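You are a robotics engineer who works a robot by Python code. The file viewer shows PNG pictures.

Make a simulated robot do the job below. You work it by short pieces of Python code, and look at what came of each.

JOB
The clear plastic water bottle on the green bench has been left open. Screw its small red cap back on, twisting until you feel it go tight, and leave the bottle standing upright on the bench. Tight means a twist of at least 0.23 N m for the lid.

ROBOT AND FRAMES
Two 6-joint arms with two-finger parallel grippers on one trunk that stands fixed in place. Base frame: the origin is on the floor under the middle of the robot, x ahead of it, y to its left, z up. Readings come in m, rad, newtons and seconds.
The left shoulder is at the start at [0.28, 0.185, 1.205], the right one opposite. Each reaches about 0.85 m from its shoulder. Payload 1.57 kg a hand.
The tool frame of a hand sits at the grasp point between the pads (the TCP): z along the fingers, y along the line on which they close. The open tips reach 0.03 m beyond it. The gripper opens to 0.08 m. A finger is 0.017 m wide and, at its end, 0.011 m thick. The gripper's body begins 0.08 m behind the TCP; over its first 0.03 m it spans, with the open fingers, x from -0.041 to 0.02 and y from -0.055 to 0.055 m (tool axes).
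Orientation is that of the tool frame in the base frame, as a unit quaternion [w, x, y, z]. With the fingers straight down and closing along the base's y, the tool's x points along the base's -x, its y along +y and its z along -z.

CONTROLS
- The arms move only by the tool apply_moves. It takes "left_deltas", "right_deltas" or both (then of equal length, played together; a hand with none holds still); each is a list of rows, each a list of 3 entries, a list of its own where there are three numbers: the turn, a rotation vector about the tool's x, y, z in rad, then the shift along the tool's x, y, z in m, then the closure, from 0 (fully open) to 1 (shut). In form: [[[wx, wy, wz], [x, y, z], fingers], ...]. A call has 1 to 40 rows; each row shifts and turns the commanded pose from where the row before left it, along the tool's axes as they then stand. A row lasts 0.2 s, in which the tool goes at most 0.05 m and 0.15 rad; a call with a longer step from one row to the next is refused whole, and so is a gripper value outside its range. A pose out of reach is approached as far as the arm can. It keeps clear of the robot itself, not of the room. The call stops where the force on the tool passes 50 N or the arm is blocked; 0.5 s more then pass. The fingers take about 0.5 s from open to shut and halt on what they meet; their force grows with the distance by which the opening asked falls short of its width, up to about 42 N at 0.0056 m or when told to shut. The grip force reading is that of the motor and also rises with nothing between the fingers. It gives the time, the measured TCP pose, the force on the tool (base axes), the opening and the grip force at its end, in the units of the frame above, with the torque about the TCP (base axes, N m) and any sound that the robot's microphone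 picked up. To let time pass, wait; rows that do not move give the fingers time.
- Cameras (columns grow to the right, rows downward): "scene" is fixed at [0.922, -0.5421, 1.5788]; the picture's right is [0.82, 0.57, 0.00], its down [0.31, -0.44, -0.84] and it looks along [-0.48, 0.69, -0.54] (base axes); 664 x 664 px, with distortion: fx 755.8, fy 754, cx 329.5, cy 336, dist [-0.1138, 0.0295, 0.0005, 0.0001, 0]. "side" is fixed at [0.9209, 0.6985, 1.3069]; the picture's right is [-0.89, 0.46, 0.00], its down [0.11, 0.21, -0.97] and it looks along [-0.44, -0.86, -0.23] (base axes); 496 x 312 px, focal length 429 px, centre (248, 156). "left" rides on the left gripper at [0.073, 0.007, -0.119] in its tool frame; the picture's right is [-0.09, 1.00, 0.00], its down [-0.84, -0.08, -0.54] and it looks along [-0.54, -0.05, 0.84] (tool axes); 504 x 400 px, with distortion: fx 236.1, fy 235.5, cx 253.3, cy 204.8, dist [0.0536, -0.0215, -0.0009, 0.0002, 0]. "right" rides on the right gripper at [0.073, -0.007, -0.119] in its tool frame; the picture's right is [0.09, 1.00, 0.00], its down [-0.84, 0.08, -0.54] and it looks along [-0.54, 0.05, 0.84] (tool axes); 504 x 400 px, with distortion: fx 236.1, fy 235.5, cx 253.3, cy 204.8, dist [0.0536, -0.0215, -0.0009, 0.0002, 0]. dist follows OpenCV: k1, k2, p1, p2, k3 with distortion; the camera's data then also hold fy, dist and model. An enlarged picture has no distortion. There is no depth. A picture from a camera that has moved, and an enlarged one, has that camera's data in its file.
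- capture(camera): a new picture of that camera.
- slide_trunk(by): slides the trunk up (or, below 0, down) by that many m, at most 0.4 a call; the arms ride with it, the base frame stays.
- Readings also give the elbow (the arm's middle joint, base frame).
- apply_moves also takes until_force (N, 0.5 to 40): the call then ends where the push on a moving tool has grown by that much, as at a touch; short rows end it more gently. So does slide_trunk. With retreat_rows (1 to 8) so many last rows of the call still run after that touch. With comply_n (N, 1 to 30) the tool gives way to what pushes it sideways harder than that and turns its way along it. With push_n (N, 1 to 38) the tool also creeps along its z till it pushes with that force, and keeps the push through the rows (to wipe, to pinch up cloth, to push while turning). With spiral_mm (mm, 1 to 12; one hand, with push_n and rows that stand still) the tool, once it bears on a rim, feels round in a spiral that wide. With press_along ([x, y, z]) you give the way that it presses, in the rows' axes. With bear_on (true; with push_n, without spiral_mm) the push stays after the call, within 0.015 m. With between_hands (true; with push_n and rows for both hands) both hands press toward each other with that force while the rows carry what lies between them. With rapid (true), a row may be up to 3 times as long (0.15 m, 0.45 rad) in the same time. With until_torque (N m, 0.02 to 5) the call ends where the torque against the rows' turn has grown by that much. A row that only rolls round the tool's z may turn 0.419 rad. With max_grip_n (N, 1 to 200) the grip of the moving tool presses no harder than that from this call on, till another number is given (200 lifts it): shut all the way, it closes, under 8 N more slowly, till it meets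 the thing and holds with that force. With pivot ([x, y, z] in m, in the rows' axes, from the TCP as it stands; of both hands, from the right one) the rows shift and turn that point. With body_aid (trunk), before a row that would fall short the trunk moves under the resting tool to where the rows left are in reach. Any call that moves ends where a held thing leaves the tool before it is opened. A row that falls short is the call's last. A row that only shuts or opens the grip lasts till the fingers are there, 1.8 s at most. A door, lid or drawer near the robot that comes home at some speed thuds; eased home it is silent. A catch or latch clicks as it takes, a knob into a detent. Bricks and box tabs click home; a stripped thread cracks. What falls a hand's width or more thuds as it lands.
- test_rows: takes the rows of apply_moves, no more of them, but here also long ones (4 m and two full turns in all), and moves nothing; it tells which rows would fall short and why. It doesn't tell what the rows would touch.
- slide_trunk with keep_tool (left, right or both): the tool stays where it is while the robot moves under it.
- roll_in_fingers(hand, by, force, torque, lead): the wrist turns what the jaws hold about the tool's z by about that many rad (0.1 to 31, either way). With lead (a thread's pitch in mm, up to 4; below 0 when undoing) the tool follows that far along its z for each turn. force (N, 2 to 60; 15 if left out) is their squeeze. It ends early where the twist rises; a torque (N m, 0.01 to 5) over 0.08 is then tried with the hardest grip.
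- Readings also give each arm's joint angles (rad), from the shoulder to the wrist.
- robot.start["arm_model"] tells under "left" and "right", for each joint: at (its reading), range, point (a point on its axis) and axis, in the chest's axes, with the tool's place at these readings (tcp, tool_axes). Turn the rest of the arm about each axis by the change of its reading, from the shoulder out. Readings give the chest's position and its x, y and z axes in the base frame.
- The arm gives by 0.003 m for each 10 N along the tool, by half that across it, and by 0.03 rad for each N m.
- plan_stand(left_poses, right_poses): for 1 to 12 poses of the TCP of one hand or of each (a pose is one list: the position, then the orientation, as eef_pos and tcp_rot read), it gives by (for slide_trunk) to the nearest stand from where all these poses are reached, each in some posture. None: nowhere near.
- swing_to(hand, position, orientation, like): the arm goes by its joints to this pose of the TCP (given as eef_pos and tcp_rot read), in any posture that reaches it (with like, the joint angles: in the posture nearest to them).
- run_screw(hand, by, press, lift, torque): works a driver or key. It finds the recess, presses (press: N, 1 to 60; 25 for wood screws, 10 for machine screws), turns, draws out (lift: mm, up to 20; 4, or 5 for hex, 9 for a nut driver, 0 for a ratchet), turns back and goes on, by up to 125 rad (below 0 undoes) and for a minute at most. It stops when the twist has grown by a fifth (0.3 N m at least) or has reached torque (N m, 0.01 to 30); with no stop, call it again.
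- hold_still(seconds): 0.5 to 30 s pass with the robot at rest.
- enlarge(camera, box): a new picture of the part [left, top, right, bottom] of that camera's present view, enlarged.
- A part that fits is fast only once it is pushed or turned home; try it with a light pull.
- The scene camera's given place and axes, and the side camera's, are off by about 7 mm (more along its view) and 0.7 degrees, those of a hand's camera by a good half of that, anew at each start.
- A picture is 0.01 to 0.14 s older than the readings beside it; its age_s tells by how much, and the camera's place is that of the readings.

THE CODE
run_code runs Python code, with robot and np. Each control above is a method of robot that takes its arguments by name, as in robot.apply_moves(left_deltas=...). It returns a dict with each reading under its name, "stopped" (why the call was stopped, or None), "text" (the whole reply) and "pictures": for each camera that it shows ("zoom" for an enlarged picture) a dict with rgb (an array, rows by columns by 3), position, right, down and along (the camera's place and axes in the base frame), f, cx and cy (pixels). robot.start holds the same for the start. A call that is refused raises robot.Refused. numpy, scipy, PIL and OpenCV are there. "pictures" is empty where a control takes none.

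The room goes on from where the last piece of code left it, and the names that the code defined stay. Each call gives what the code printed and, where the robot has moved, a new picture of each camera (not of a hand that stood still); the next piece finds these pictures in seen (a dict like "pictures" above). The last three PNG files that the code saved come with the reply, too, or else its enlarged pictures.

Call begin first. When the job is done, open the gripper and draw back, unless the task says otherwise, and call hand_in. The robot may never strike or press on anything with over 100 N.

Request:
begin()

```text
The code runs in /workdir/runs/start0.
time_s: 0.0
left_eef_pos: [0.5435, 0.2748, 1.3345]
left_tcp_rot: [-0.001, 0.0, 1.0, 0.0]
left_contact_force: [0.0, -1.2, 0.3]
left_moment: [0.01, 0.02, 0.01]
left_grip_width: 0.0803
left_gripper_force: 0.0
left_joint angles: [0.33, -0.15, 0.0, 1.761, 0.0, 1.531, -0.33]
left_elbow: [0.2668, 0.1804, 1.5338]
right_eef_pos: [0.5236, -0.2539, 1.3209]
right_tcp_rot: [0.0, 0.0, 1.0, 0.0]
right_contact_force: [0.4, -0.9, 0.1]
right_moment: [0.0, 0.05, -0.03]
right_grip_width: 0.0799
right_gripper_force: 0.0
right_joint angles: [0.276, -0.232, 0.0, 1.878, 0.0, 1.496, -0.276]
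right_elbow: [0.2399, -0.1743, 1.5333]
trunk travel left (down, up): [-0.8, 0.19]
chest position: [0.2801, 0.0, 1.2055]
chest axes: [[1.0, 0.0, -0.0001], [0.0, 1.0, 0.0], [0.0001, 0.0, 1.0]]
at 0 s; pictures: scene, right, left, side
```

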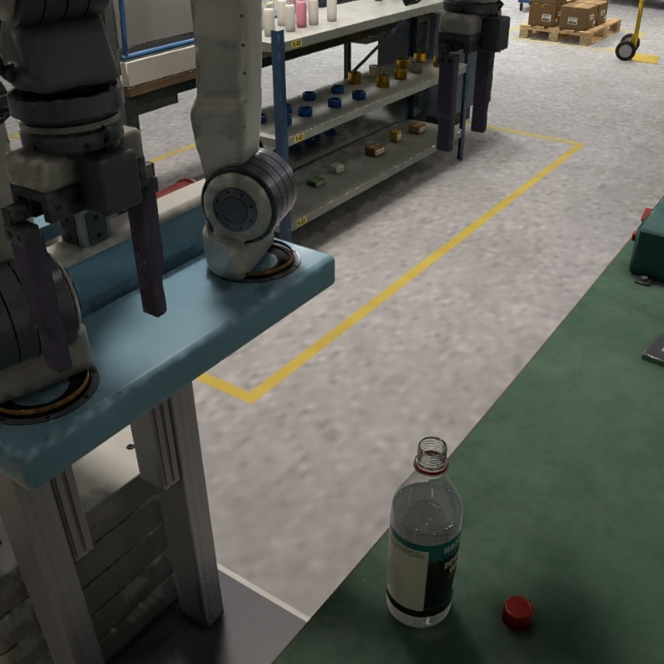

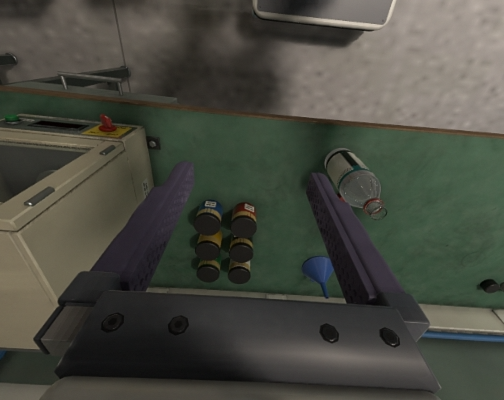

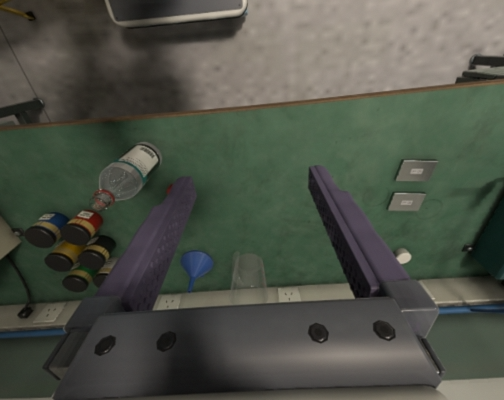

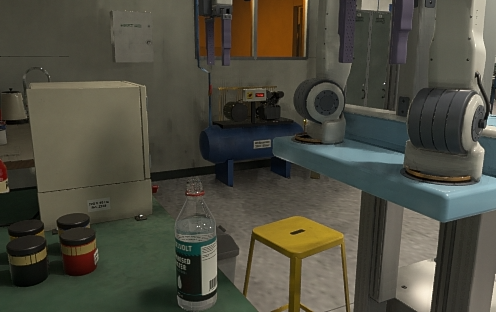

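```python
import numpy as np, json
print(robot.start.keys())
for k,p in robot.start['pictures'].items():
    print(k,{a:(b if a!='rgb' else b.shape) for a,b in p.items()})
print(robot.start['arm_model'])
z1=robot.enlarge(camera='scene',box=[360,420,580,640])
z2=robot.enlarge(camera='side',box=[130,165,270,312])
print({a:(b if a!='rgb' else b.shape) for a,b in z1['pictures']['zoom'].items()})
```

```text
dict_keys(['stopped', 'text', 'time_s', 'left_eef_pos', 'left_tcp_rot', 'left_contact_force', 'left_moment', 'left_grip_width', 'left_gripper_force', 'left_joint angles', 'left_elbow', 'right_eef_pos', 'right_tcp_rot', 'right_contact_force', 'right_moment', 'right_grip_width', 'right_gripper_force', 'right_joint angles', 'right_elbow', 'trunk travel left (down, up)', 'chest position', 'chest axes', 'pictures', 'arm_model'])
scene {'position': array([ 0.922 , -0.5421,  1.5788]), 'right': array([0.821 , 0.5709, 0.    ]), 'down': array([ 0.3073, -0.442 , -0.8427]), 'along': array([-0.4811,  0.6919, -0.5384]), 'f': 755.8, 'cx': 329.5, 'cy': 336.0, 'fy': 754.0, 'dist': array([-1.138e-01,  2.950e-02,  5.000e-04,  1.000e-04,  0.000e+00]), 'model': 'radial', 'age_s': 0.033, 'rgb': (664, 664, 3)}
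right {'position': array([ 0.4493, -0.2614,  1.4413]), 'right': array([-0.0925,  0.9957,  0.    ]), 'down': array([0.8362, 0.0777, 0.5428]), 'along': array([ 0.5405,  0.0502, -0.8398]), 'f': 236.1, 'cx': 253.3, 'cy': 204.8, 'fy': 235.5, 'dist': array([ 0.0536, -0.0215, -0.0009,  0.0002,  0.    ]), 'model': 'radial', 'age_s': 0.025, 'rgb': (400, 504, 3)}
left {'position': array([0.4714, 0.2835, 1.4527]), 'right': array([9.250e-02, 9.958e-01, 8.000e-04]), 'down': array([ 0.8367, -0.0781,  0.542 ]), 'along': array([ 0.5398, -0.0495, -0.8404]), 'f': 236.1, 'cx': 253.3, 'cy': 204.8, 'fy': 235.5, 'dist': array([ 0.0536, -0.0215, -0.0009,  0.0002,  0.    ]), 'model': 'radial', 'age_s': 0.05, 'rgb': (400, 504, 3)}
side {'position': array([0.9209, 0.6985, 1.3069]), 'right': array([-0.8892,  0.4575,  0.    ]), 'down': array([ 0.107 ,  0.2079, -0.9723]), 'along': array([-0.4448, -0.8646, -0.2338]), 'f': 428.6, 'cx': 248.0, 'cy': 156.0, 'age_s': 0.029, 'rgb': (312, 496, 3)}
{'left': {'at': [0.32934, -0.15027, 0.0, 1.76121, -0.00017, 1.53065, -0.32934], 'range': [[-1.95477, 1.95477], [-0.31416, 2.70526], [0.0, 0.0], [0.03491, 2.56563], [-2.86234, 2.86234], [-2.00713, 2.00713], [-3.00197, 3.00197]], 'point': [[-0.0001, 0.185, -0.0999], [-0.0001, 0.185, 0.0001], [-0.0141, 0.1802, 0.0976], [-0.0135, 0.1804, 0.3303], [0.0761, 0.211, 0.3621], [0.2634, 0.2751, 0.3541], [0.2634, 0.2751, 0.2841]], 'axis': [[-0.0001, 0.0, 1.0], [-0.3235, 0.9462, 0.0], [0.0, 0.0, 0.0], [-0.3235, 0.9462, 0.0], [-0.9455, -0.3232, 0.0401], [-0.3235, 0.9462, 0.0001], [0.0, -0.0001, 1.0]], 'slides': [False, False, False, False, False, False, False], 'tcp': [0.2634, 0.2751, 0.1291], 'tool_axes': [[-1.0, 0.0, 0.0], [0.0, 1.0, 0.0001], [0.0, 0.0001, -1.0]]}, 'right': {'at': [0.27541, -0.23143, 0.0, 1.87797, -0.00017,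 1.49487, -0.27541], 'range': [[-1.95477, 1.95477], [-0.31416, 2.70526], [0.0, 0.0], [0.03491, 2.56563], [-2.86234, 2.86234], [-2.00713, 2.00713], [-3.00197, 3.00197]], 'point': [[-0.0001, -0.185, -0.0999], [-0.0001, -0.185, 0.0001], [-0.0218, -0.1789, 0.0961], [-0.0394, -0.1739, 0.3281], [0.0527, -0.1999, 0.3564], [0.2428, -0.2536, 0.3414], [0.2428, -0.2536, 0.2714]], 'axis': [[0.0001, 0.0, -1.0], [0.2719, 0.9623, 0.0], [0.0, 0.0, 0.0], [0.2719, 0.9623, 0.0], [0.9596, -0.2711, -0.0757], [0.2719, 0.9623, -0.0001], [0.0001, -0.0001, -1.0]], 'slides': [False, False, False, False, False, False, False], 'tcp': [0.2428, -0.2537, 0.1164], 'tool_axes': [[-1.0, 0.0, -0.0001], [0.0, 1.0, -0.0001], [0.0001, -0.0001, -1.0]]}}
{'position': array([ 0.922 , -0.5421,  1.5788]), 'right': array([0.821 , 0.5709, 0.    ]), 'down': array([ 0.3073, -0.442 , -0.8427]), 'along': array([-0.4811,  0.6919, -0.5384]), 'f': 2185.0, 'cx': -85.5, 'cy': -243.9, 'age_s': 0.033, 'rgb': (664, 664, 3)}
at 0 s; pictures: 002_zoom.png, 003_zoom.png
```

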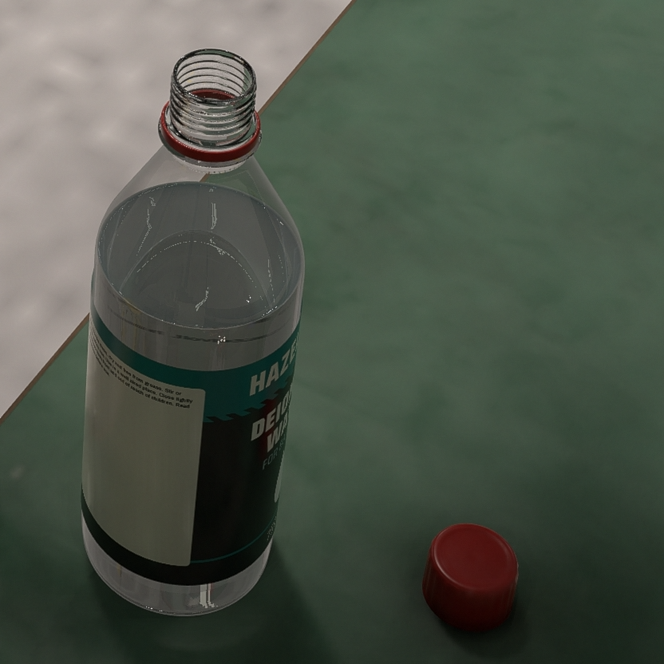

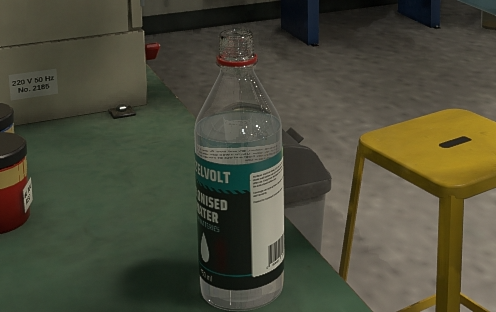

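```python
import cv2
from scipy.spatial.transform import Rotation as Rot
from PIL import Image
def ray(p,u,v):
    fx=p['f']; fy=p.get('fy',fx)
    if 'dist' in p:
        K=np.array([[fx,0,p['cx']],[0,fy,p['cy']],[0,0,1.]])
        x,y=cv2.undistortPointsIter(np.array([[[u,v]]],float),K,np.array(p['dist']),None,None,(3,50,1e-9))[0,0]
    else:
        x=(u-p['cx'])/fx; y=(v-p['cy'])/fy
    d=x*np.array(p['right'])+y*np.array(p['down'])+np.array(p['along'])
    return np.array(p['position']),d/np.linalg.norm(d)
def proj(p,X):
    X=np.atleast_2d(X)-np.array(p['position'])
    c=np.stack([X@np.array(p['right']),X@np.array(p['down']),X@np.array(p['along'])],1)
    fx=p['f']; fy=p.get('fy',fx)
    K=np.array([[fx,0,p['cx']],[0,fy,p['cy']],[0,0,1.]])
    uv,_=cv2.projectPoints(c,np.zeros(3),np.zeros(3),K,np.array(p.get('dist',np.zeros(5))))
    return uv[:,0]
def tri(rays):
    A=np.zeros((3,3));b=np.zeros(3)
    for o,d in rays:
        M=np.eye(3)-np.outer(d,d);A+=M;b+=M@o
    X=np.linalg.solve(A,b)
    return X,[np.linalg.norm((np.eye(3)-np.outer(d,d))@(X-o)) for o,d in rays]
def onz(r,z):
    o,d=r; return o+d*(z-o[2])/d[2]
P0=robot.start['pictures']
Z1=z1['pictures']['zoom'];Z2=z2['pictures']['zoom']
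rs=[ray(Z1,214,75),ray(Z2,236,33),ray(P0['right'],378,212),ray(P0['left'],100,203)]
print(tri(rs)); print(tri(rs[:2])); print(tri(rs[2:]))
for n in ['right','left']:
    Image.fromarray(P0[n]['rgb']).resize((1008,800),Image.LANCZOS).save(n+'.png')
```

```text
(array([ 0.67432678, -0.01121778,  1.08303215]), [np.float64(0.004512840755995667), np.float64(0.008271767407669174), np.float64(0.0013452033097738742), np.float64(0.0048777857569556994)])
(array([ 0.67205628, -0.00622465,  1.08004274]), [np.float64(0.005318639643913257), np.float64(0.005318639643913164)])
(array([ 0.67575741, -0.01338196,  1.0849819 ]), [np.float64(0.00202434938718234), np.float64(0.0020243493871821318)])
at 0 s; pictures: right.png, left.png
```

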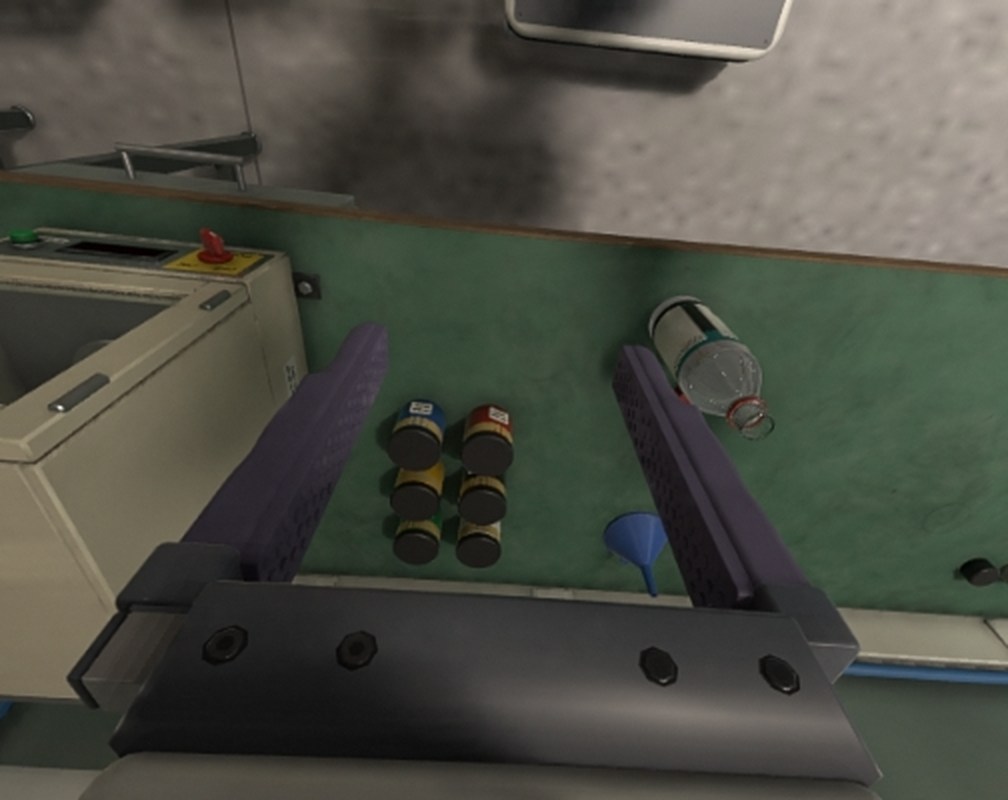

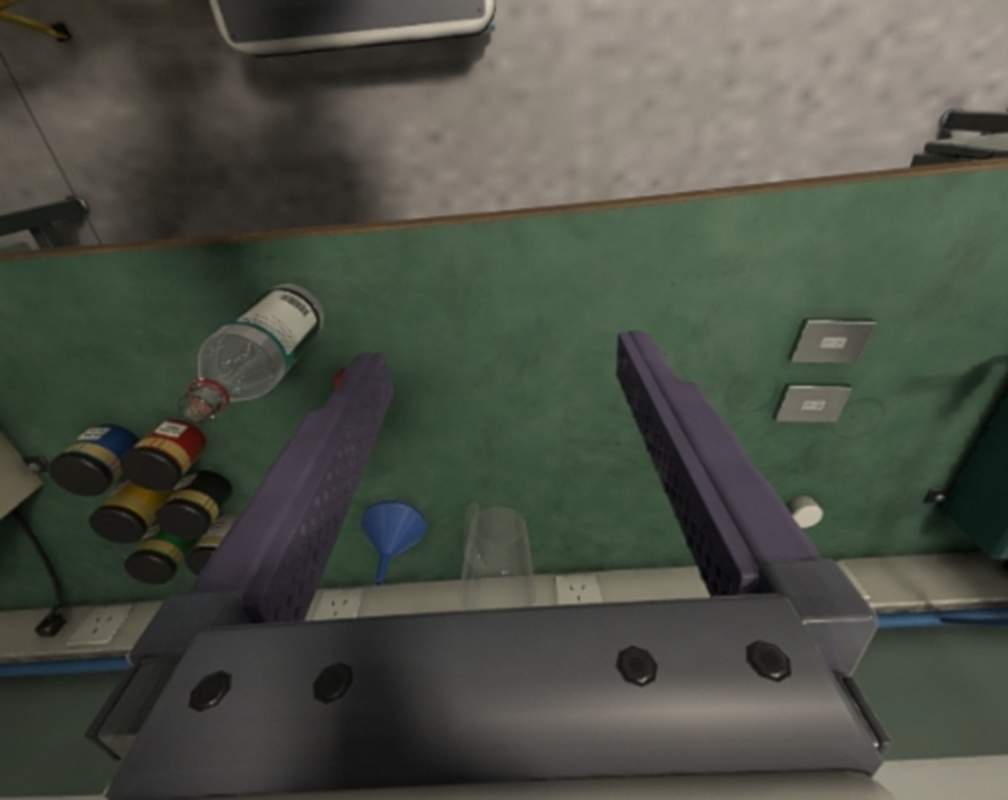

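```python
M=np.array([0.674,-0.011,1.083])
def circ(c,r,n=60):
    t=np.linspace(0,2*np.pi,n); return np.array(c)+np.stack([r*np.cos(t),r*np.sin(t),0*t],1)
def depth(p,X): return (np.array(X)-p['position'])@p['along']
# scene-only axis: mouth ray and bottom
Ms=onz(ray(Z1,214,75),1.083); print(Ms)
for z in [0.83,0.84,0.85,0.86]:
    c=np.array([Ms[0],Ms[1],z]); uv=proj(Z1,circ(c,0.034)); print(z,uv.min(0),uv.max(0))
for z in [0.95,1.0]:
    c=np.array([Ms[0],Ms[1],z]); uv=proj(Z1,circ(c,0.036)); print(z,uv.min(0),uv.max(0))
uv=proj(Z1,circ(Ms,0.0135)); print(uv.min(0),uv.max(0))
Md=onz(ray(Z2,236,33),1.083); print(Md)
print('side width', 89*depth(Z2,M-[0,0,0.15])/Z2['f'])
for z in [0.83,0.84,0.85,0.86]:
    c=np.array([M[0],M[1],z]); uv=proj(Z2,circ(c,0.034)); print(z,uv.min(0),uv.max(0))
print(proj(Z2,M))
for z in [0.86,0.87,0.88]:
    c=onz(ray(Z1,473,556),z); uv=proj(Z1,circ(c,0.016)); print(c,uv.min(0),uv.max(0))
```

```text
[ 0.67933352 -0.01312711  1.083     ]
0.83 [ 83.99662497 483.27684404] [252.40508872 625.10765981]
0.84 [ 85.032295   467.32990297] [254.48346382 608.9850055 ]
0.85 [ 86.08069928 451.19295688] [256.58756435 592.6572555 ]
0.86 [ 87.14207414 434.86258961] [258.71787091 576.12047125]
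0.95 [ 91.99673475 274.78672535] [284.55998473 421.56294779]
1.0 [ 98.00681945 180.08001007] [297.1878773  324.51103108]
[174.47811214  49.44770996] [253.63368476 101.47308126]
[ 0.66772255 -0.00531286  1.083     ]
side width 0.07931171260855227
0.83 [197.87794228 276.32439161] [272.58637804 318.713934  ]
0.84 [197.44831396 266.90251916] [272.37010603 308.63703353]
0.85 [197.01625042 257.42960368] [272.15262064 298.50101448]
0.86 [196.58173089 247.90522925] [271.93391165 288.30535508]
[[226.68419343  32.24300705]]
[0.78726354 0.03166186 0.86      ] [430.98603235 521.67439114] [515.18307826 591.40851894]
[0.789138   0.02367965 0.87      ] [430.39619011 521.19823156] [515.78064509 591.91671805]
[0.79101247 0.01569743 0.88      ] [429.78953024 520.7086629 ] [516.39536521 592.43970368]
at 0 s; pictures: none, as the robot has not moved
```

```python
from scipy.optimize import least_squares
AM=robot.start['arm_model']
S=dict(robot.start)
def upd(r):
    for k,v in r.items():
        if k not in('pictures','text'): S[k]=v
    return r
def q2R(q): return Rot.from_quat([q[1],q[2],q[3],q[0]]).as_matrix()
def R2q(R):
    x,y,z,w=Rot.from_matrix(R).as_quat(); return [float(w),float(x),float(y),float(z)]
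def pose(h): return np.array(S[h+'_eef_pos'],float),q2R(S[h+'_tcp_rot'])
def fk(h,q,chest=None):
    m=AM[h]; chest=np.array(S['chest position'] if chest is None else chest)
    R=np.eye(3);t=np.zeros(3);pts=[]
    for i in range(7):
        p=np.array(m['point'][i]);a=np.array(m['axis'][i])
        pts.append(R@p+t+chest)
        if np.linalg.norm(a)<0.5: continue
        Ri=Rot.from_rotvec(a/np.linalg.norm(a)*(q[i]-m['at'][i])).as_matrix()
        t=R@(p-Ri@p)+t; R=R@Ri
    return R@np.array(m['tcp'])+t+chest, R@np.array(m['tool_axes']).T, np.array(pts)
def ik(h,p,R,q0=None,chest=None):
    q0=np.array(S[h+'_joint angles'] if q0 is None else q0,float); idx=[0,1,3,4,5,6]
    rg=np.array(AM[h]['range'])[idx]
    def full(x):
        q=np.zeros(7);q[idx]=x;return q
    def f(x):
        pp,RR,_=fk(h,full(x),chest); return np.r_[pp-p,0.2*Rot.from_matrix(RR@R.T).as_rotvec()]
    s=least_squares(f,np.clip(q0[idx],rg[:,0]+1e-4,rg[:,1]-1e-4),bounds=(rg[:,0],rg[:,1]))
    return full(s.x),np.linalg.norm(s.fun)
def Rside(phi,pitch=0):
    phi=np.radians(phi);pitch=np.radians(pitch)
    z=np.array([np.cos(phi)*np.cos(pitch),np.sin(phi)*np.cos(pitch),-np.sin(pitch)])
    y=np.array([np.sin(phi),-np.cos(phi),0]); x=np.cross(y,z)
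    return np.stack([x,y,z],1)
def Rdown(psi):
    # psi: heading of the tool x (camera side) in the base frame
    psi=np.radians(psi); x=np.array([np.cos(psi),np.sin(psi),0]); z=np.array([0,0,-1.]); return np.stack([x,np.cross(z,x),z],1)
def rows_to(p0,R0,p1,R1,g,step=0.03,rstep=0.12,nmin=1):
    rv=Rot.from_matrix(R0.T@R1).as_rotvec(); d=np.array(p1)-p0
    n=int(max(nmin,np.ceil(np.linalg.norm(d)/step),np.ceil(np.linalg.norm(rv)/rstep)))
    rows=[];R=R0.copy()
    for i in range(n):
        rows.append([(rv/n).tolist(),(R.T@d/n).tolist(),float(g)]); R=R@Rot.from_rotvec(rv/n).as_matrix()
    return rows
def show(h):
    p,R=pose(h); print(h,'p',p.round(4),'x',R[:,0].round(3),'z',R[:,2].round(3),'F',S[h+'_contact_force'],'M',S[h+'_moment'],'w',S[h+'_grip_width'],'gf',S[h+'_gripper_force'],'q',S[h+'_joint angles'])
def go(h,p1,R1,g,step=0.03,rstep=0.12,nmin=1,**kw):
    p0,R0=pose(h); rows=rows_to(p0,R0,p1,R0 if R1 is None else R1,g,step,rstep,nmin)
    r=upd(robot.apply_moves(**{h+'_deltas':rows},**kw))
    if r['stopped']: print('STOPPED',r['stopped'])
    show(h); return r
np.set_printoptions(precision=4,suppress=True,linewidth=160)
print(Rside(60))
B=np.array([0.674,-0.011,0.95])
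for phi in [30,45,60,75,90]:
  for back in [0.10,0]:
    R=Rside(phi); p=B-R[:,2]*back
    best=None
    for q0 in [[0.3,1.0,0,2.0,1.0,-1.2,0],[0.3,1.0,0,2.0,-1.0,-1.2,0],[0.3,1,0,2,1,1.2,0],[0.3,1,0,2,-1,1.2,0]]:
        q,e=ik('right',p,R,q0)
        if e<1e-3: print(phi,back,q.round(2),fk('right',q)[2][[3,5]].round(3).tolist())
for psi in [180,135,90,45,20,0]:
    q,e=ik('left',np.array([0.787,0.03,0.865]),Rdown(psi)); print(psi,q.round(2),round(e,4),fk('left',q)[2][[3,4,5]].round(3).tolist())
```

```text
[[ 0.     0.866  0.5  ]
 [ 0.    -0.5    0.866]
 [ 1.     0.    -0.   ]]
45 0.1 [ 0.33  1.49  0.    2.34  1.93  1.85 -0.63] [[0.593, -0.291, 1.198], [0.444, -0.241, 0.95]]
45 0.1 [ 0.33  1.49  0.    2.34  1.93  1.85 -0.63] [[0.593, -0.291, 1.198], [0.444, -0.241, 0.95]]
45 0.1 [ 0.33  1.49  0.    2.34  1.93  1.85 -0.63] [[0.593, -0.291, 1.198], [0.444, -0.241, 0.95]]
45 0 [-0.06  1.4   0.    2.19  2.37  1.9  -0.31] [[0.609, -0.164, 1.228], [0.515, -0.17, 0.95]]
45 0 [-0.06  1.4   0.    2.19  2.37  1.9  -0.31] [[0.609, -0.164, 1.228], [0.515, -0.17, 0.95]]
45 0 [-0.06  1.4   0.    2.19  2.37  1.9  -0.31] [[0.609, -0.164, 1.228], [0.515, -0.17, 0.95]]
60 0.1 [ 0.43  1.38  0.    2.14  1.65  1.6  -0.37] [[0.579, -0.324, 1.234], [0.512, -0.292, 0.95]]
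60 0.1 [ 0.43  1.38  0.    2.14  1.65  1.6  -0.37] [[0.579, -0.324, 1.234], [0.512, -0.292, 0.95]]
60 0.1 [ 0.43  1.38  0.    2.14  1.65  1.6  -0.37] [[0.579, -0.324, 1.234], [0.512, -0.292, 0.95]]
60 0 [ 0.07  1.36  0.    2.06  2.    1.69 -0.25] [[0.608, -0.209, 1.24], [0.562, -0.206, 0.95]]
60 0 [ 0.07  1.36  0.    2.06  2.    1.69 -0.25] [[0.608, -0.209, 1.24], [0.562, -0.206, 0.95]]
60 0 [ 0.07  1.36  0.    2.06  2.    1.69 -0.25] [[0.608, -0.209, 1.24], [0.562, -0.206, 0.95]]
75 0.1 [ 0.42  1.35  0.    1.87  1.41  1.56 -0.08] [[0.579, -0.32, 1.243], [0.59, -0.325, 0.95]]
75 0.1 [ 0.42  1.35  0.    1.87  1.41  1.56 -0.08] [[0.579, -0.32, 1.243], [0.59, -0.325, 0.95]]
75 0.1 [ 0.42  1.35  0.    1.87  1.41  1.56 -0.08] [[0.579, -0.32, 1.243], [0.59, -0.325, 0.95]]
75 0 [ 0.13  1.35  0.    1.88  1.7   1.58 -0.09] [[0.606, -0.227, 1.243], [0.616, -0.228, 0.95]]
75 0 [ 0.13  1.35  0.    1.88  1.7   1.58 -0.09] [[0.606, -0.227, 1.243], [0.616, -0.228, 0.95]]
75 0 [ 0.13  1.35  0.    1.88  1.7   1.58 -0.09] [[0.606, -0.227, 1.243], [0.616, -0.228, 0.95]]
90 0.1 [0.37 1.39 0.   1.55 1.21 1.64 0.19] [[0.588, -0.303, 1.229], [0.674, -0.336, 0.95]]
90 0.1 [0.37 1.39 0.   1.55 1.21 1.64 0.19] [[0.588, -0.303, 1.229], [0.674, -0.336, 0.95]]
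90 0.1 [0.37 1.39 0.   1.55 1.21 1.64 0.19] [[0.588, -0.303, 1.229], [0.674, -0.336, 0.95]]
90 0 [0.13 1.37 0.   1.66 1.44 1.59 0.11] [[0.606, -0.227, 1.235], [0.674, -0.236, 0.95]]
90 0 [0.13 1.37 0.   1.66 1.44 1.59 0.11] [[0.606, -0.227, 1.235], [0.674, -0.236, 0.95]]
90 0 [0.13 1.37 0.   1.66 1.44 1.59 0.11] [[0.606, -0.227, 1.235], [0.674, -0.236, 0.95]]
180 [-0.3   1.19  0.    1.26  0.    0.68  0.3 ] 0.0 [[0.585, 0.092, 1.294], [0.667, 0.067, 1.244], [0.787, 0.03, 1.09]]
135 [-0.3   1.19  0.    1.26  0.    0.68 -0.49] 0.0 [[0.585, 0.092, 1.294], [0.667, 0.067, 1.244], [0.787, 0.03, 1.09]]
90 [-0.3   1.19  0.    1.26  0.    0.68 -1.27] 0.0 [[0.585, 0.092, 1.294], [0.667, 0.067, 1.244], [0.787, 0.03, 1.09]]
45 [-0.3   1.19  0.    1.26  0.    0.68 -2.06] 0.0 [[0.585, 0.092, 1.294], [0.667, 0.066, 1.244], [0.787, 0.03, 1.09]]
20 [-0.3   1.19  0.    1.26  0.    0.68 -2.5 ] 0.0 [[0.585, 0.092, 1.294], [0.667, 0.066, 1.244], [0.787, 0.03, 1.09]]
0 [-0.22  1.15  0.    1.42  0.33  0.52  3.  ] 0.0403 [[0.587, 0.117, 1.309], [0.666, 0.1, 1.25], [0.771, 0.077, 1.084]]
at 0 s; pictures: none, as the robot has not moved
```

```python
r=go('left',[0.63,0.0,1.21],Rdown(180),0)
print(r['text'])
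print(fk('left',S['left_joint angles'])[0])
L1=r['pictures']['left']
print(proj(L1,M),proj(L1,[0.787,0.03,0.86]))
zl1=robot.enlarge(camera='left',box=[170,120,330,280])['pictures']['zoom']
```

```text
left p [0.6293 0.0012 1.2103] x [-1.     0.     0.002] z [-0.002  0.    -1.   ] F [-0.2, -0.2, -0.3] M [-0.02, -0.04, -0.01] w 0.0803 gf 0.0 q [-0.485, 0.243, 0.0, 1.724, -0.002, 1.175, 0.487]
time_s: 2.9
left_eef_pos: [0.6293, 0.0012, 1.2103]
left_tcp_rot: [-0.001, 0.0, 1.0, 0.0]
left_contact_force: [-0.2, -0.2, -0.3]
left_moment: [-0.02, -0.04, -0.01]
left_grip_width: 0.0803
left_gripper_force: 0.0
left_joint angles: [-0.485, 0.243, 0.0, 1.724, -0.002, 1.175, 0.487]
left_elbow: [0.3806, 0.1344, 1.5184]
right_eef_pos: [0.5237, -0.2539, 1.3207]
right_tcp_rot: [0.0, 0.0, 1.0, 0.0]
right_contact_force: [0.1, 0.1, -0.1]
right_moment: [-0.01, -0.05, -0.02]
right_grip_width: 0.0799
right_gripper_force: 0.0
right_joint angles: [0.276, -0.232, 0.0, 1.878, 0.0, 1.494, -0.276]
right_elbow: [0.2399, -0.1743, 1.5333]
left joints allow a turn about the tool's z of: [3.491, -2.443]
trunk travel left (down, up): [-0.8, 0.19]
chest position: [0.2801, 0.0, 1.2055]
chest axes: [[1.0, 0.0, -0.0001], [0.0, 1.0, 0.0], [0.0001, 0.0, 1.0]]
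[0.6305 0.0008 1.2113]
Traceback (most recent call last):
  File "code5", line 5, in <module>
    L1=r['pictures']['left']
       ~~~~~~~~~~~~~^^^^^^^^
KeyError: 'left'
at 3 s; pictures: scene, left, side
```

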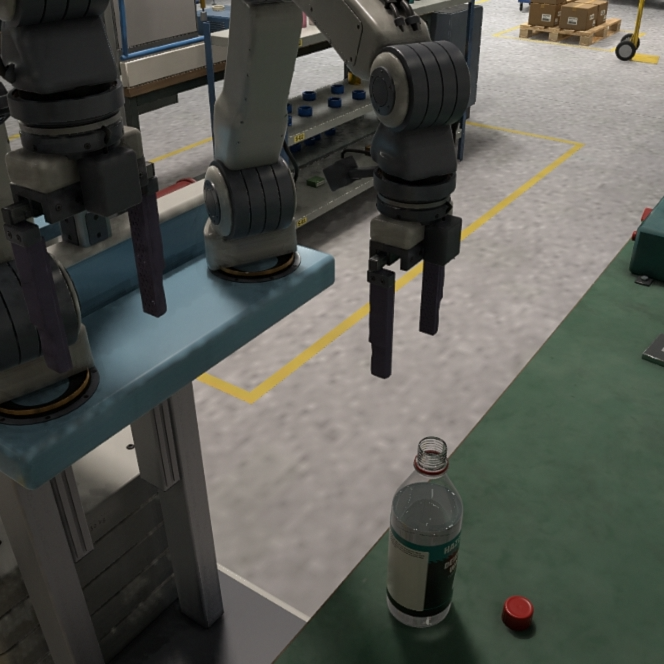

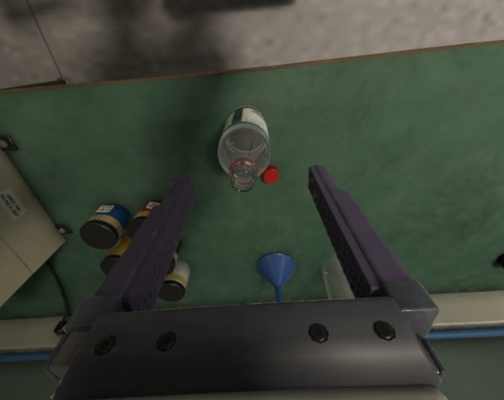

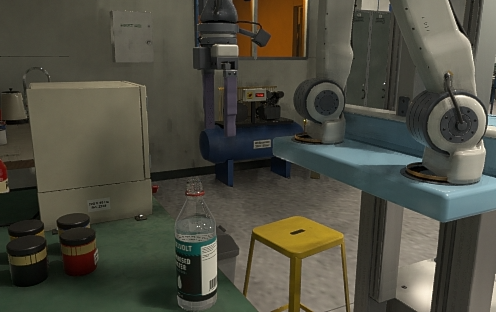

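```python
def zoom(cam,box,name=None):
    p=robot.enlarge(camera=cam,box=[int(round(b)) for b in box])['pictures']['zoom']
    if name: Image.fromarray(p['rgb']).save(name+'.png')
    return p
def zoom_at(cam,X,half,name=None):
    p=robot.capture(camera=cam)['pictures'][cam]
    u,v=proj(p,X)[0]; H,W=p['rgb'].shape[:2]
    hw=half*W/H
    u=np.clip(u,hw,W-hw); v=np.clip(v,half,H-half)
    return zoom(cam,[u-hw,v-half,u+hw,v+half],name)
views=[]
v=zoom_at('left',[0.69,0.0,1.0],50,'v1'); views.append(v); print({a:(b if a!='rgb' else b.shape) for a,b in v.items()})
go('left',[0.70,0.06,1.19],Rdown(110),0)
v=zoom_at('left',M,40,'v2'); views.append(v)
v=zoom_at('left',[0.787,0.03,0.86],35,'v3'); views.append(v)
```

```text
{'position': array([0.557 , 0.0082, 1.3301]), 'right': array([0.0914, 0.9958, 0.0013]), 'down': array([ 0.8366, -0.0775,  0.5424]), 'along': array([ 0.5402, -0.0485, -0.8401]), 'f': 939.7, 'cx': 241.3, 'cy': 378.8, 'age_s': 0.041, 'rgb': (396, 504, 3)}
left p [0.7017 0.0604 1.1897] x [-0.343  0.939  0.001] z [ 0.004  0.002 -1.   ] F [0.2, 0.0, -0.6] M [0.04, -0.01, -0.02] w 0.0803 gf 0.0 q [-0.291, 0.386, 0.0, 1.587, -0.002, 1.166, -0.93]
at 6 s; pictures: scene, left, side, v1.png, v2.png, v3.png
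```

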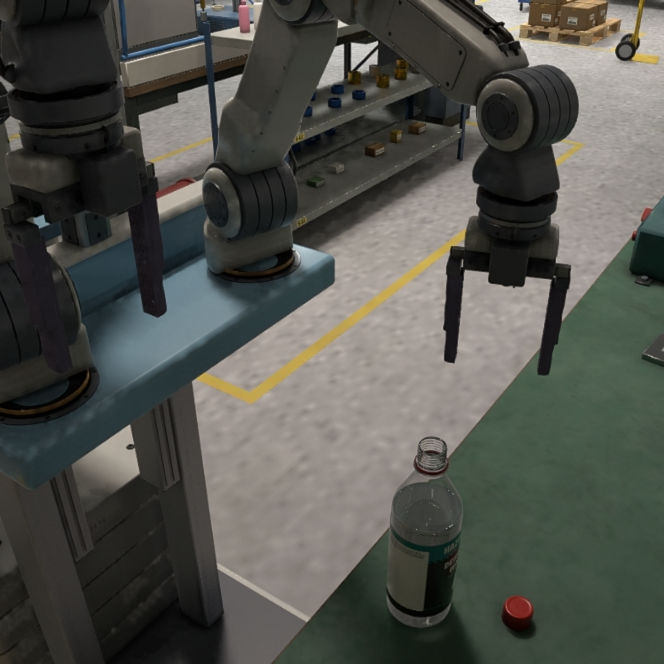

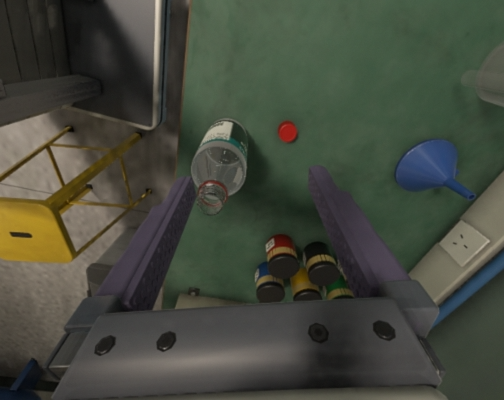

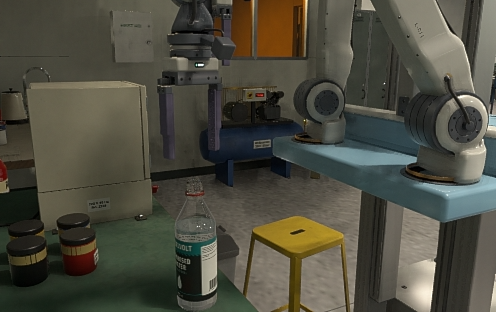

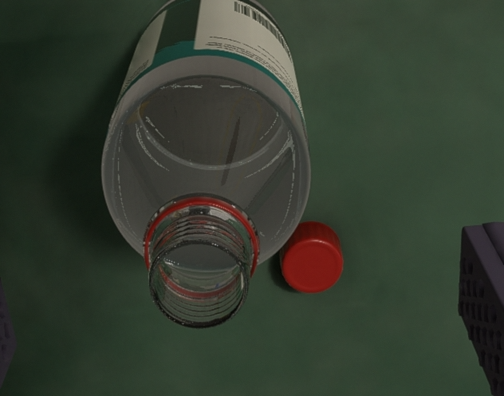

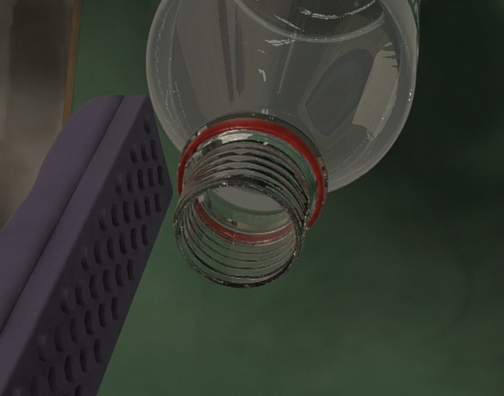

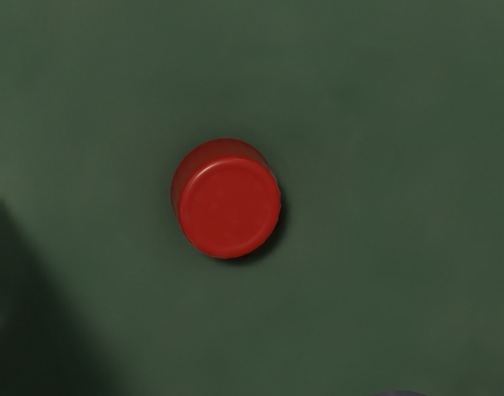

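```python
vp=[(np.array([0.6293,0.0012,1.2103]),q2R([-0.001,0,1,0])),pose('left'),pose('left')]
C=np.array([0.787,0.03,0.86])
go('left',[0.73,0.02,1.17],Rdown(35),0)
v=zoom_at('left',M,40,'v4'); views.append(v); vp.append(pose('left'))
v=zoom_at('left',C,35,'v5'); views.append(v); vp.append(pose('left'))
print(tri([ray(views[0],199,284),ray(views[1],239,234)]))
print(tri([ray(views[0],312,265),ray(views[2],229,208)]))
print(tri([ray(views[0],312,265),ray(views[2],229,208),ray(Z1,473,556)]))
```

```text
left p [0.7296 0.0171 1.1686] x [0.821 0.571 0.003] z [ 0.001  0.003 -1.   ] F [-0.1, 0.5, -0.8] M [0.01, 0.05, -0.02] w 0.0803 gf 0.1 q [-0.356, 0.529, 0.0, 1.426, -0.002, 1.189, -2.176]
(array([ 0.6741, -0.0135,  1.0964]), [np.float64(0.0009194563518559724), np.float64(0.0009194563518557345)])
(array([0.7775, 0.0271, 0.8794]), [np.float64(0.0015902963333072296), np.float64(0.0015902963333072335)])
(array([0.7844, 0.0262, 0.8653]), [np.float64(0.001248109159388022), np.float64(0.0051804663552826495), np.float64(0.004010354725862173)])
at 9 s; pictures: scene, left, side, v4.png, v5.png
```

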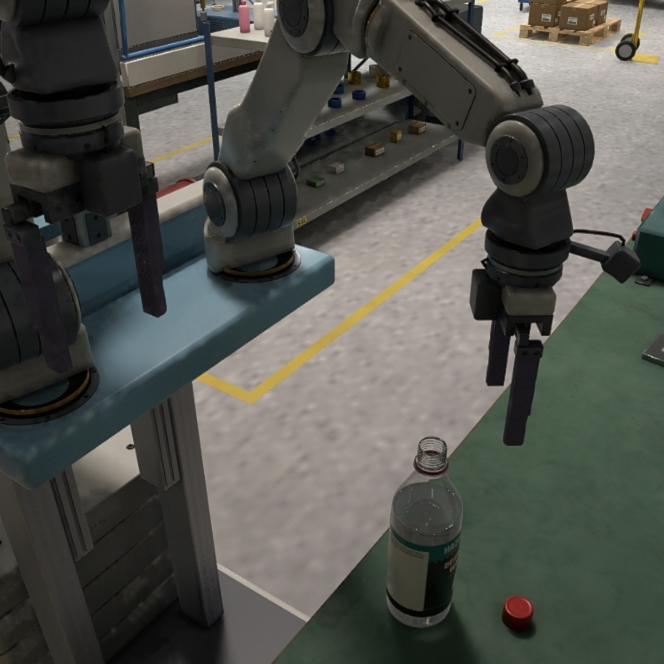

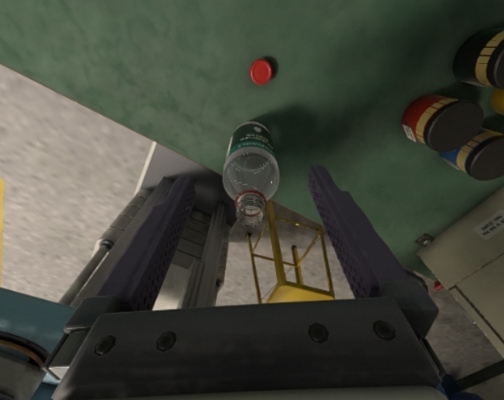

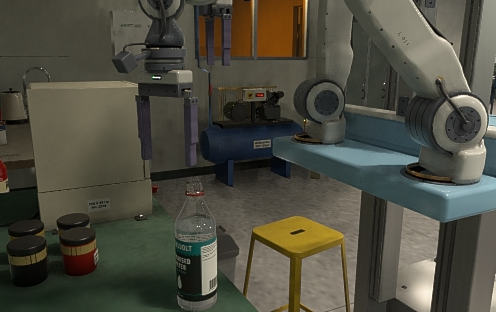

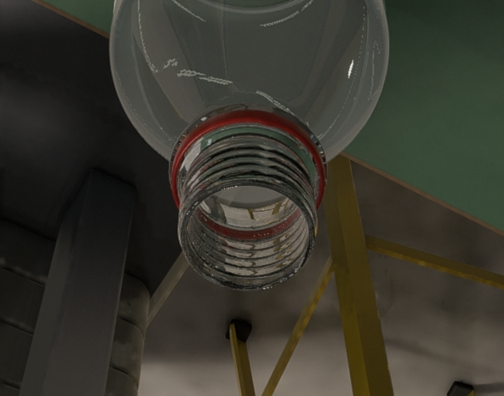

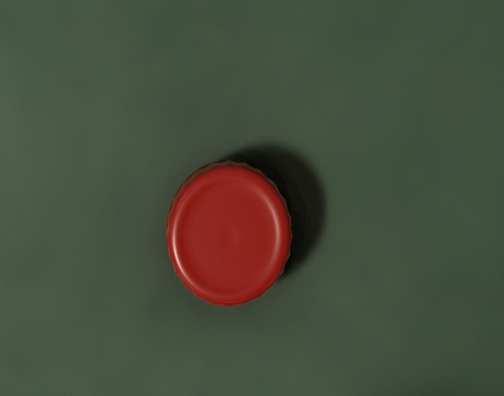

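```python
def corr(p,c):
    # c: 3 shift (camera axes), 3 rotation (camera axes)
    A=np.stack([p['right'],p['down'],p['along']],1); q=dict(p)
    A2=A@Rot.from_rotvec(c[3:]).as_matrix()
    q['position']=np.array(p['position'])+A@c[:3]; q['right'],q['down'],q['along']=A2.T
    return q
obs=[('left',views[0],'M',(199,284)),('left',views[0],'C',(312,265)),('left',views[1],'M',(239,234)),('left',views[2],'C',(229,208)),
     ('left',views[3],'M',(247,234)),('left',views[4],'C',(229,235)),('scene',Z1,'M',(214,75)),('scene',Z1,'C',(473,556)),('side',Z2,'M',(236,33)),
     ('right',P0['right'],'M',(378,212)),('left',P0['left'],'M',(100,203))]
cams=['left','right','scene','side']
def bundle(obs,pts0,known={}):
    names=list(pts0)
    def unpack(x):
        return {c:x[6*i:6*i+6] for i,c in enumerate(cams)},{**known,**{n:x[24+3*i:27+3*i] for i,n in enumerate(names)}}
    def f(x):
        cc,pp=unpack(x);res=[]
        for cam,p,n,uv in obs:
            q=corr(p,cc[cam]); d=depth(q,pp[n])
            sig=np.hypot(0.0005*p['f']/d,1.2)
            res+=list((proj(q,pp[n])[0]-uv)/sig)
        for c in cams:
            s=(0.003,0.005) if c in('left','right') else (0.006,0.009)
            res+=list(cc[c][:3]/s[0])+list(cc[c][3:]/s[1])
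        return np.array(res)
    s=least_squares(f,np.r_[np.zeros(24),np.concatenate([pts0[n] for n in names])],x_scale=0.01)
    cov=np.linalg.inv(s.jac.T@s.jac); sd=np.sqrt(np.diag(cov))
    cc,pp=unpack(s.x)
    for i,n in enumerate(names): print(n,pp[n],'+-',sd[24+3*i:27+3*i])
    for c in cams: print(c,cc[c])
    print('res',s.fun[:2*len(obs)].round(1))
    return cc,pp
CC,PP=bundle(obs,{'M':M,'C':C})
```

```text
M [ 0.674  -0.0125  1.0862] +- [0.0005 0.0004 0.003 ]
C [0.7812 0.0304 0.8638] +- [0.0009 0.0007 0.005 ]
left [ 0.0014 -0.0057 -0.0015 -0.0015  0.0029  0.0015]
right [ 0.0007  0.0006 -0.0004 -0.0007  0.001   0.0003]
scene [-0.0015 -0.0032 -0.0007  0.0025 -0.0031  0.0044]
side [-0.0035 -0.0017 -0.0004  0.0029 -0.0062  0.0007]
res [-0.5 -0.4  0.5 -0.   0.2 -0.4  0.5  0.  -0.1 -0.3  0.1  0.4  0.1 -0.2 -0.1  0.2 -0.1 -0.1  0.2  0.1 -1.4  1.1]
at 9 s; pictures: none, as the robot has not moved
```

```python
M=PP['M'].copy(); C=PP['C'].copy()
def rad_at(p,u,v,ax):
    o,d=ray(p,u,v); n=np.cross(d,[0,0,1.]); n/=np.linalg.norm(n)
    r=(o-ax)@n
    t=((ax-o)[:2]@d[:2])/(d[:2]@d[:2]); return round(r,4),round((o+t*d)[2],4)
zs=zoom('side',[150,225,288,312],'s1'); zs2=zoom('side',[150,168,240,225],'s2')
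zc=zoom('scene',[463,554,573,664],'c1')
q=corr(Z1,CC['scene'])
for uv in [(96,250),(304,280),(90,330),(298,350),(82,500),(273,540)]: print(uv,rad_at(q,*uv,M))
q=corr(views[0],CC['left'])
for uv in [(102,175),(311,175)]: print(uv,rad_at(q,*uv,M))
```

```text
(96, 250) (np.float64(-0.0371), np.float64(0.9988))
(304, 280) (np.float64(0.0387), np.float64(0.9967))
(90, 330) (np.float64(-0.0377), np.float64(0.9571))
(298, 350) (np.float64(0.0397), np.float64(0.9607))
(82, 500) (np.float64(-0.0373), np.float64(0.8602))
(273, 540) (np.float64(0.0393), np.float64(0.8525))
(102, 175) (np.float64(0.0353), np.float64(1.0344))
(311, 175) (np.float64(-0.0374), np.float64(1.0211))
at 9 s; pictures: s1.png, s2.png, c1.png
```

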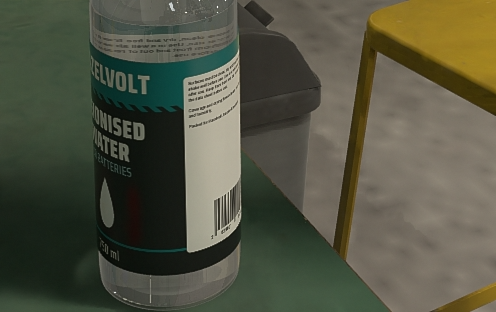

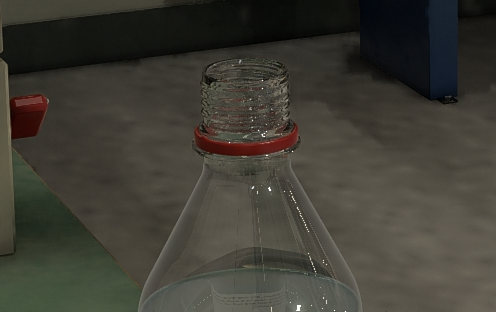

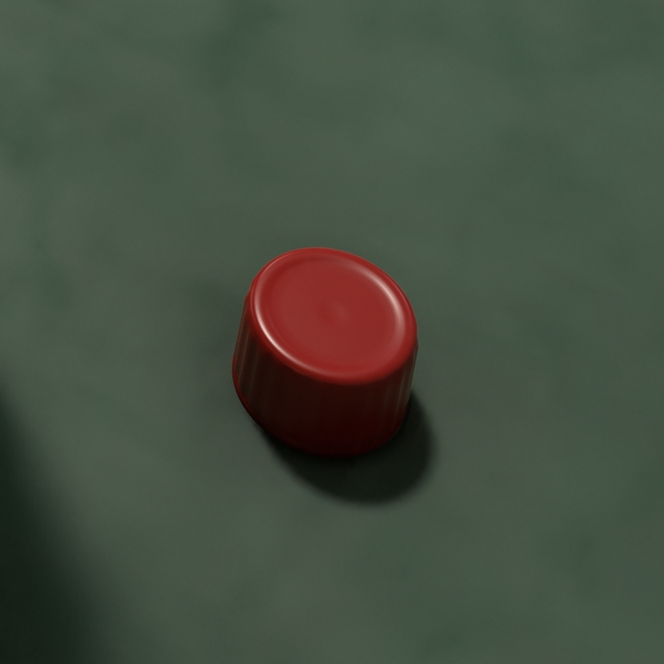

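```python
pr=P0['right']
print('machine base corner',onz(ray(pr,148,140),0.84),onz(ray(pr,154,185),0.84))
print('machine top corner',tri([ray(pr,124,141),ray(P0['side'],146,86)]))
print('jar red',tri([ray(pr,244,226),ray(P0['side'],77,237)]))
print('bench edge',onz(ray(pr,200,106),0.84),onz(ray(pr,450,131),0.84))
Rg=Rside(75); G=np.array([M[0],M[1],0.95])
pre=G-Rg[:,2]*0.11
p0,R0=pose('right')
mid=np.array([0.60,-0.17,1.12])
rows=rows_to(p0,R0,mid,Rg,0)+rows_to(mid,Rg,pre,Rg,0)
print(len(rows)); print(robot.test_rows(right_deltas=rows)['text'])
q=S['right_joint angles'];p=p0.copy();R=R0.copy()
for i,rw in enumerate(rows):
    p=p+R@rw[1];R=R@Rot.from_rotvec(rw[0]).as_matrix()
    q,e=ik('right',p,R,q); pts=fk('right',q)[2]
    print(i,p.round(3),q.round(2),round(e,4),pts[3].round(3),pts[5].round(3))
```

```text
machine base corner [ 0.6651 -0.5107  0.84  ] [ 0.7955 -0.5137  0.84  ]
machine top corner (array([ 0.5951, -0.4118,  1.1991]), [np.float64(0.05383918079355655), np.float64(0.053839180793556776)])
jar red (array([ 0.8573, -0.2487,  0.9163]), [np.float64(0.0025908452168982785), np.float64(0.0025908452168981054)])
bench edge [ 0.5704 -0.3768  0.84  ] [0.5759 0.2369 0.84  ]
26
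every row is in reach
0 [ 0.528 -0.249  1.31 ] [ 0.3  -0.17  0.    1.87  0.06  1.52 -0.24] 0.0 [ 0.26  -0.179  1.535] [ 0.54  -0.266  1.534]
1 [ 0.532 -0.245  1.3  ] [ 0.33 -0.12  0.    1.86  0.11  1.54 -0.2 ] 0.0 [ 0.277 -0.184  1.536] [ 0.555 -0.28   1.521]
2 [ 0.536 -0.241  1.289] [ 0.36 -0.06  0.    1.86  0.17  1.57 -0.16] 0.0 [ 0.294 -0.19   1.536] [ 0.568 -0.293  1.505]
3 [ 0.54  -0.236  1.278] [ 0.39 -0.01  0.    1.86  0.23  1.58 -0.12] 0.0 [ 0.311 -0.198  1.534] [ 0.579 -0.307  1.488]
4 [ 0.544 -0.232  1.268] [ 0.42  0.05  0.    1.86  0.29  1.6  -0.09] 0.0 [ 0.327 -0.206  1.532] [ 0.589 -0.321  1.469]
5 [ 0.548 -0.227  1.257] [ 0.44  0.1   0.    1.87  0.35  1.61 -0.05] 0.0 [ 0.342 -0.214  1.529] [ 0.597 -0.335  1.449]
6 [ 0.552 -0.223  1.247] [ 0.47  0.15  0.    1.88  0.4   1.62 -0.02] 0.0 [ 0.356 -0.223  1.525] [ 0.603 -0.348  1.427]
7 [ 0.556 -0.219  1.236] [0.49 0.2  0.   1.9  0.46 1.62 0.01] 0.0 [ 0.369 -0.233  1.52 ] [ 0.607 -0.36   1.404]
8 [ 0.56  -0.214  1.226] [0.51 0.26 0.   1.92 0.52 1.62 0.04] 0.0 [ 0.382 -0.243  1.515] [ 0.609 -0.371  1.379]
9 [ 0.564 -0.21   1.215] [0.54 0.31 0.   1.94 0.58 1.62 0.06] 0.0 [ 0.394 -0.253  1.508] [ 0.609 -0.381  1.354]
10 [ 0.568 -0.205  1.205] [0.56 0.36 0.   1.96 0.65 1.62 0.08] 0.0 [ 0.406 -0.264  1.501] [ 0.607 -0.389  1.328]
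11 [ 0.572 -0.201  1.194] [0.58 0.41 0.   1.99 0.71 1.62 0.1 ] 0.0 [ 0.417 -0.275  1.493] [ 0.604 -0.396  1.301]
12 [ 0.576 -0.196  1.183] [0.6  0.46 0.   2.02 0.77 1.61 0.11] 0.0 [ 0.428 -0.285  1.483] [ 0.599 -0.401  1.274]
13 [ 0.58  -0.192  1.173] [0.61 0.52 0.   2.05 0.83 1.61 0.12] 0.0 [ 0.439 -0.296  1.473] [ 0.592 -0.404  1.248]
14 [ 0.584 -0.188  1.162] [0.63 0.57 0.   2.08 0.9  1.6  0.12] 0.0 [ 0.449 -0.307  1.462] [ 0.584 -0.405  1.221]
15 [ 0.588 -0.183  1.152] [0.64 0.63 0.   2.12 0.96 1.6  0.12] 0.0 [ 0.459 -0.318  1.45 ] [ 0.575 -0.404  1.194]
16 [ 0.592 -0.179  1.141] [0.65 0.69 0.   2.15 1.03 1.6  0.12] 0.0 [ 0.469 -0.328  1.436] [ 0.565 -0.4    1.169]
17 [ 0.596 -0.174  1.131] [0.65 0.75 0.   2.18 1.1  1.61 0.11] 0.0 [ 0.478 -0.337  1.422] [ 0.554 -0.395  1.144]
18 [ 0.6  -0.17  1.12] [0.66 0.81 0.   2.22 1.18 1.61 0.1 ] 0.0 [ 0.488 -0.346  1.406] [ 0.542 -0.387  1.12 ]
19 [ 0.607 -0.163  1.096] [0.63 0.89 0.   2.19 1.2  1.59 0.06] 0.0 [ 0.505 -0.349  1.384] [ 0.548 -0.38   1.096]
20 [ 0.613 -0.155  1.071] [0.6  0.97 0.   2.15 1.23 1.58 0.02] 0.0 [ 0.52  -0.349  1.362] [ 0.555 -0.373  1.071]
21 [ 0.62  -0.148  1.047] [ 0.57  1.05  0.    2.11  1.26  1.57 -0.01] 0.0 [ 0.535 -0.348  1.339] [ 0.561 -0.365  1.047]
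22 [ 0.626 -0.141  1.023] [ 0.54  1.12  0.    2.06  1.29  1.56 -0.04] 0.0 [ 0.547 -0.346  1.315] [ 0.568 -0.358  1.023]
23 [ 0.633 -0.133  0.999] [ 0.51  1.2   0.    2.    1.32  1.56 -0.06] 0.0 [ 0.558 -0.342  1.291] [ 0.574 -0.351  0.999]
24 [ 0.639 -0.126  0.974] [ 0.48  1.28  0.    1.94  1.35  1.56 -0.07] 0.0 [ 0.567 -0.336  1.267] [ 0.581 -0.343  0.974]
25 [ 0.646 -0.119  0.95 ] [ 0.46  1.35  0.    1.87  1.38  1.56 -0.07] 0.0 [ 0.575 -0.33   1.243] [ 0.587 -0.336  0.95 ]
at 9 s; pictures: scene, side
```

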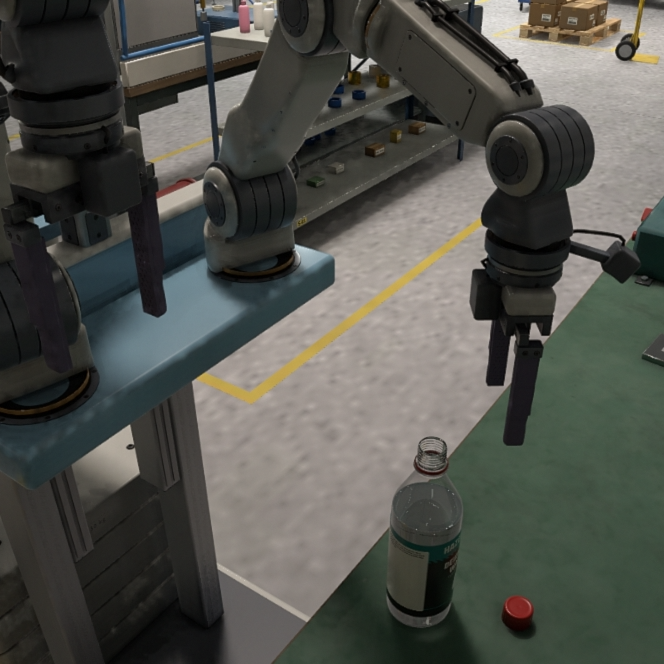

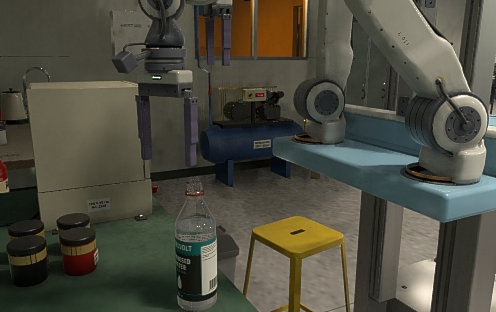

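```python
r=upd(robot.apply_moves(right_deltas=rows[:19])); print(r['stopped']); show('right')
go('right',pre,Rg,0,step=0.02)
```

```text
None
right p [ 0.5998 -0.1694  1.1205] x [-0.002 -0.005  1.   ] z [0.257 0.966 0.005] F [-1.2, -0.9, -1.4] M [0.0, 0.03, -0.01] w 0.0799 gf 0.1 q [0.658, 0.813, 0.0, 2.215, 1.175, 1.618, 0.103]
right p [ 0.6461 -0.119   0.949 ] x [-0.002  0.005  1.   ] z [ 0.257  0.966 -0.005] F [-0.5, 0.3, -0.1] M [0.0, 0.01, 0.02] w 0.0799 gf 0.1 q [0.457, 1.344, 0.0, 1.869, 1.375, 1.553, -0.073]
at 15 s; pictures: scene, right, side
```

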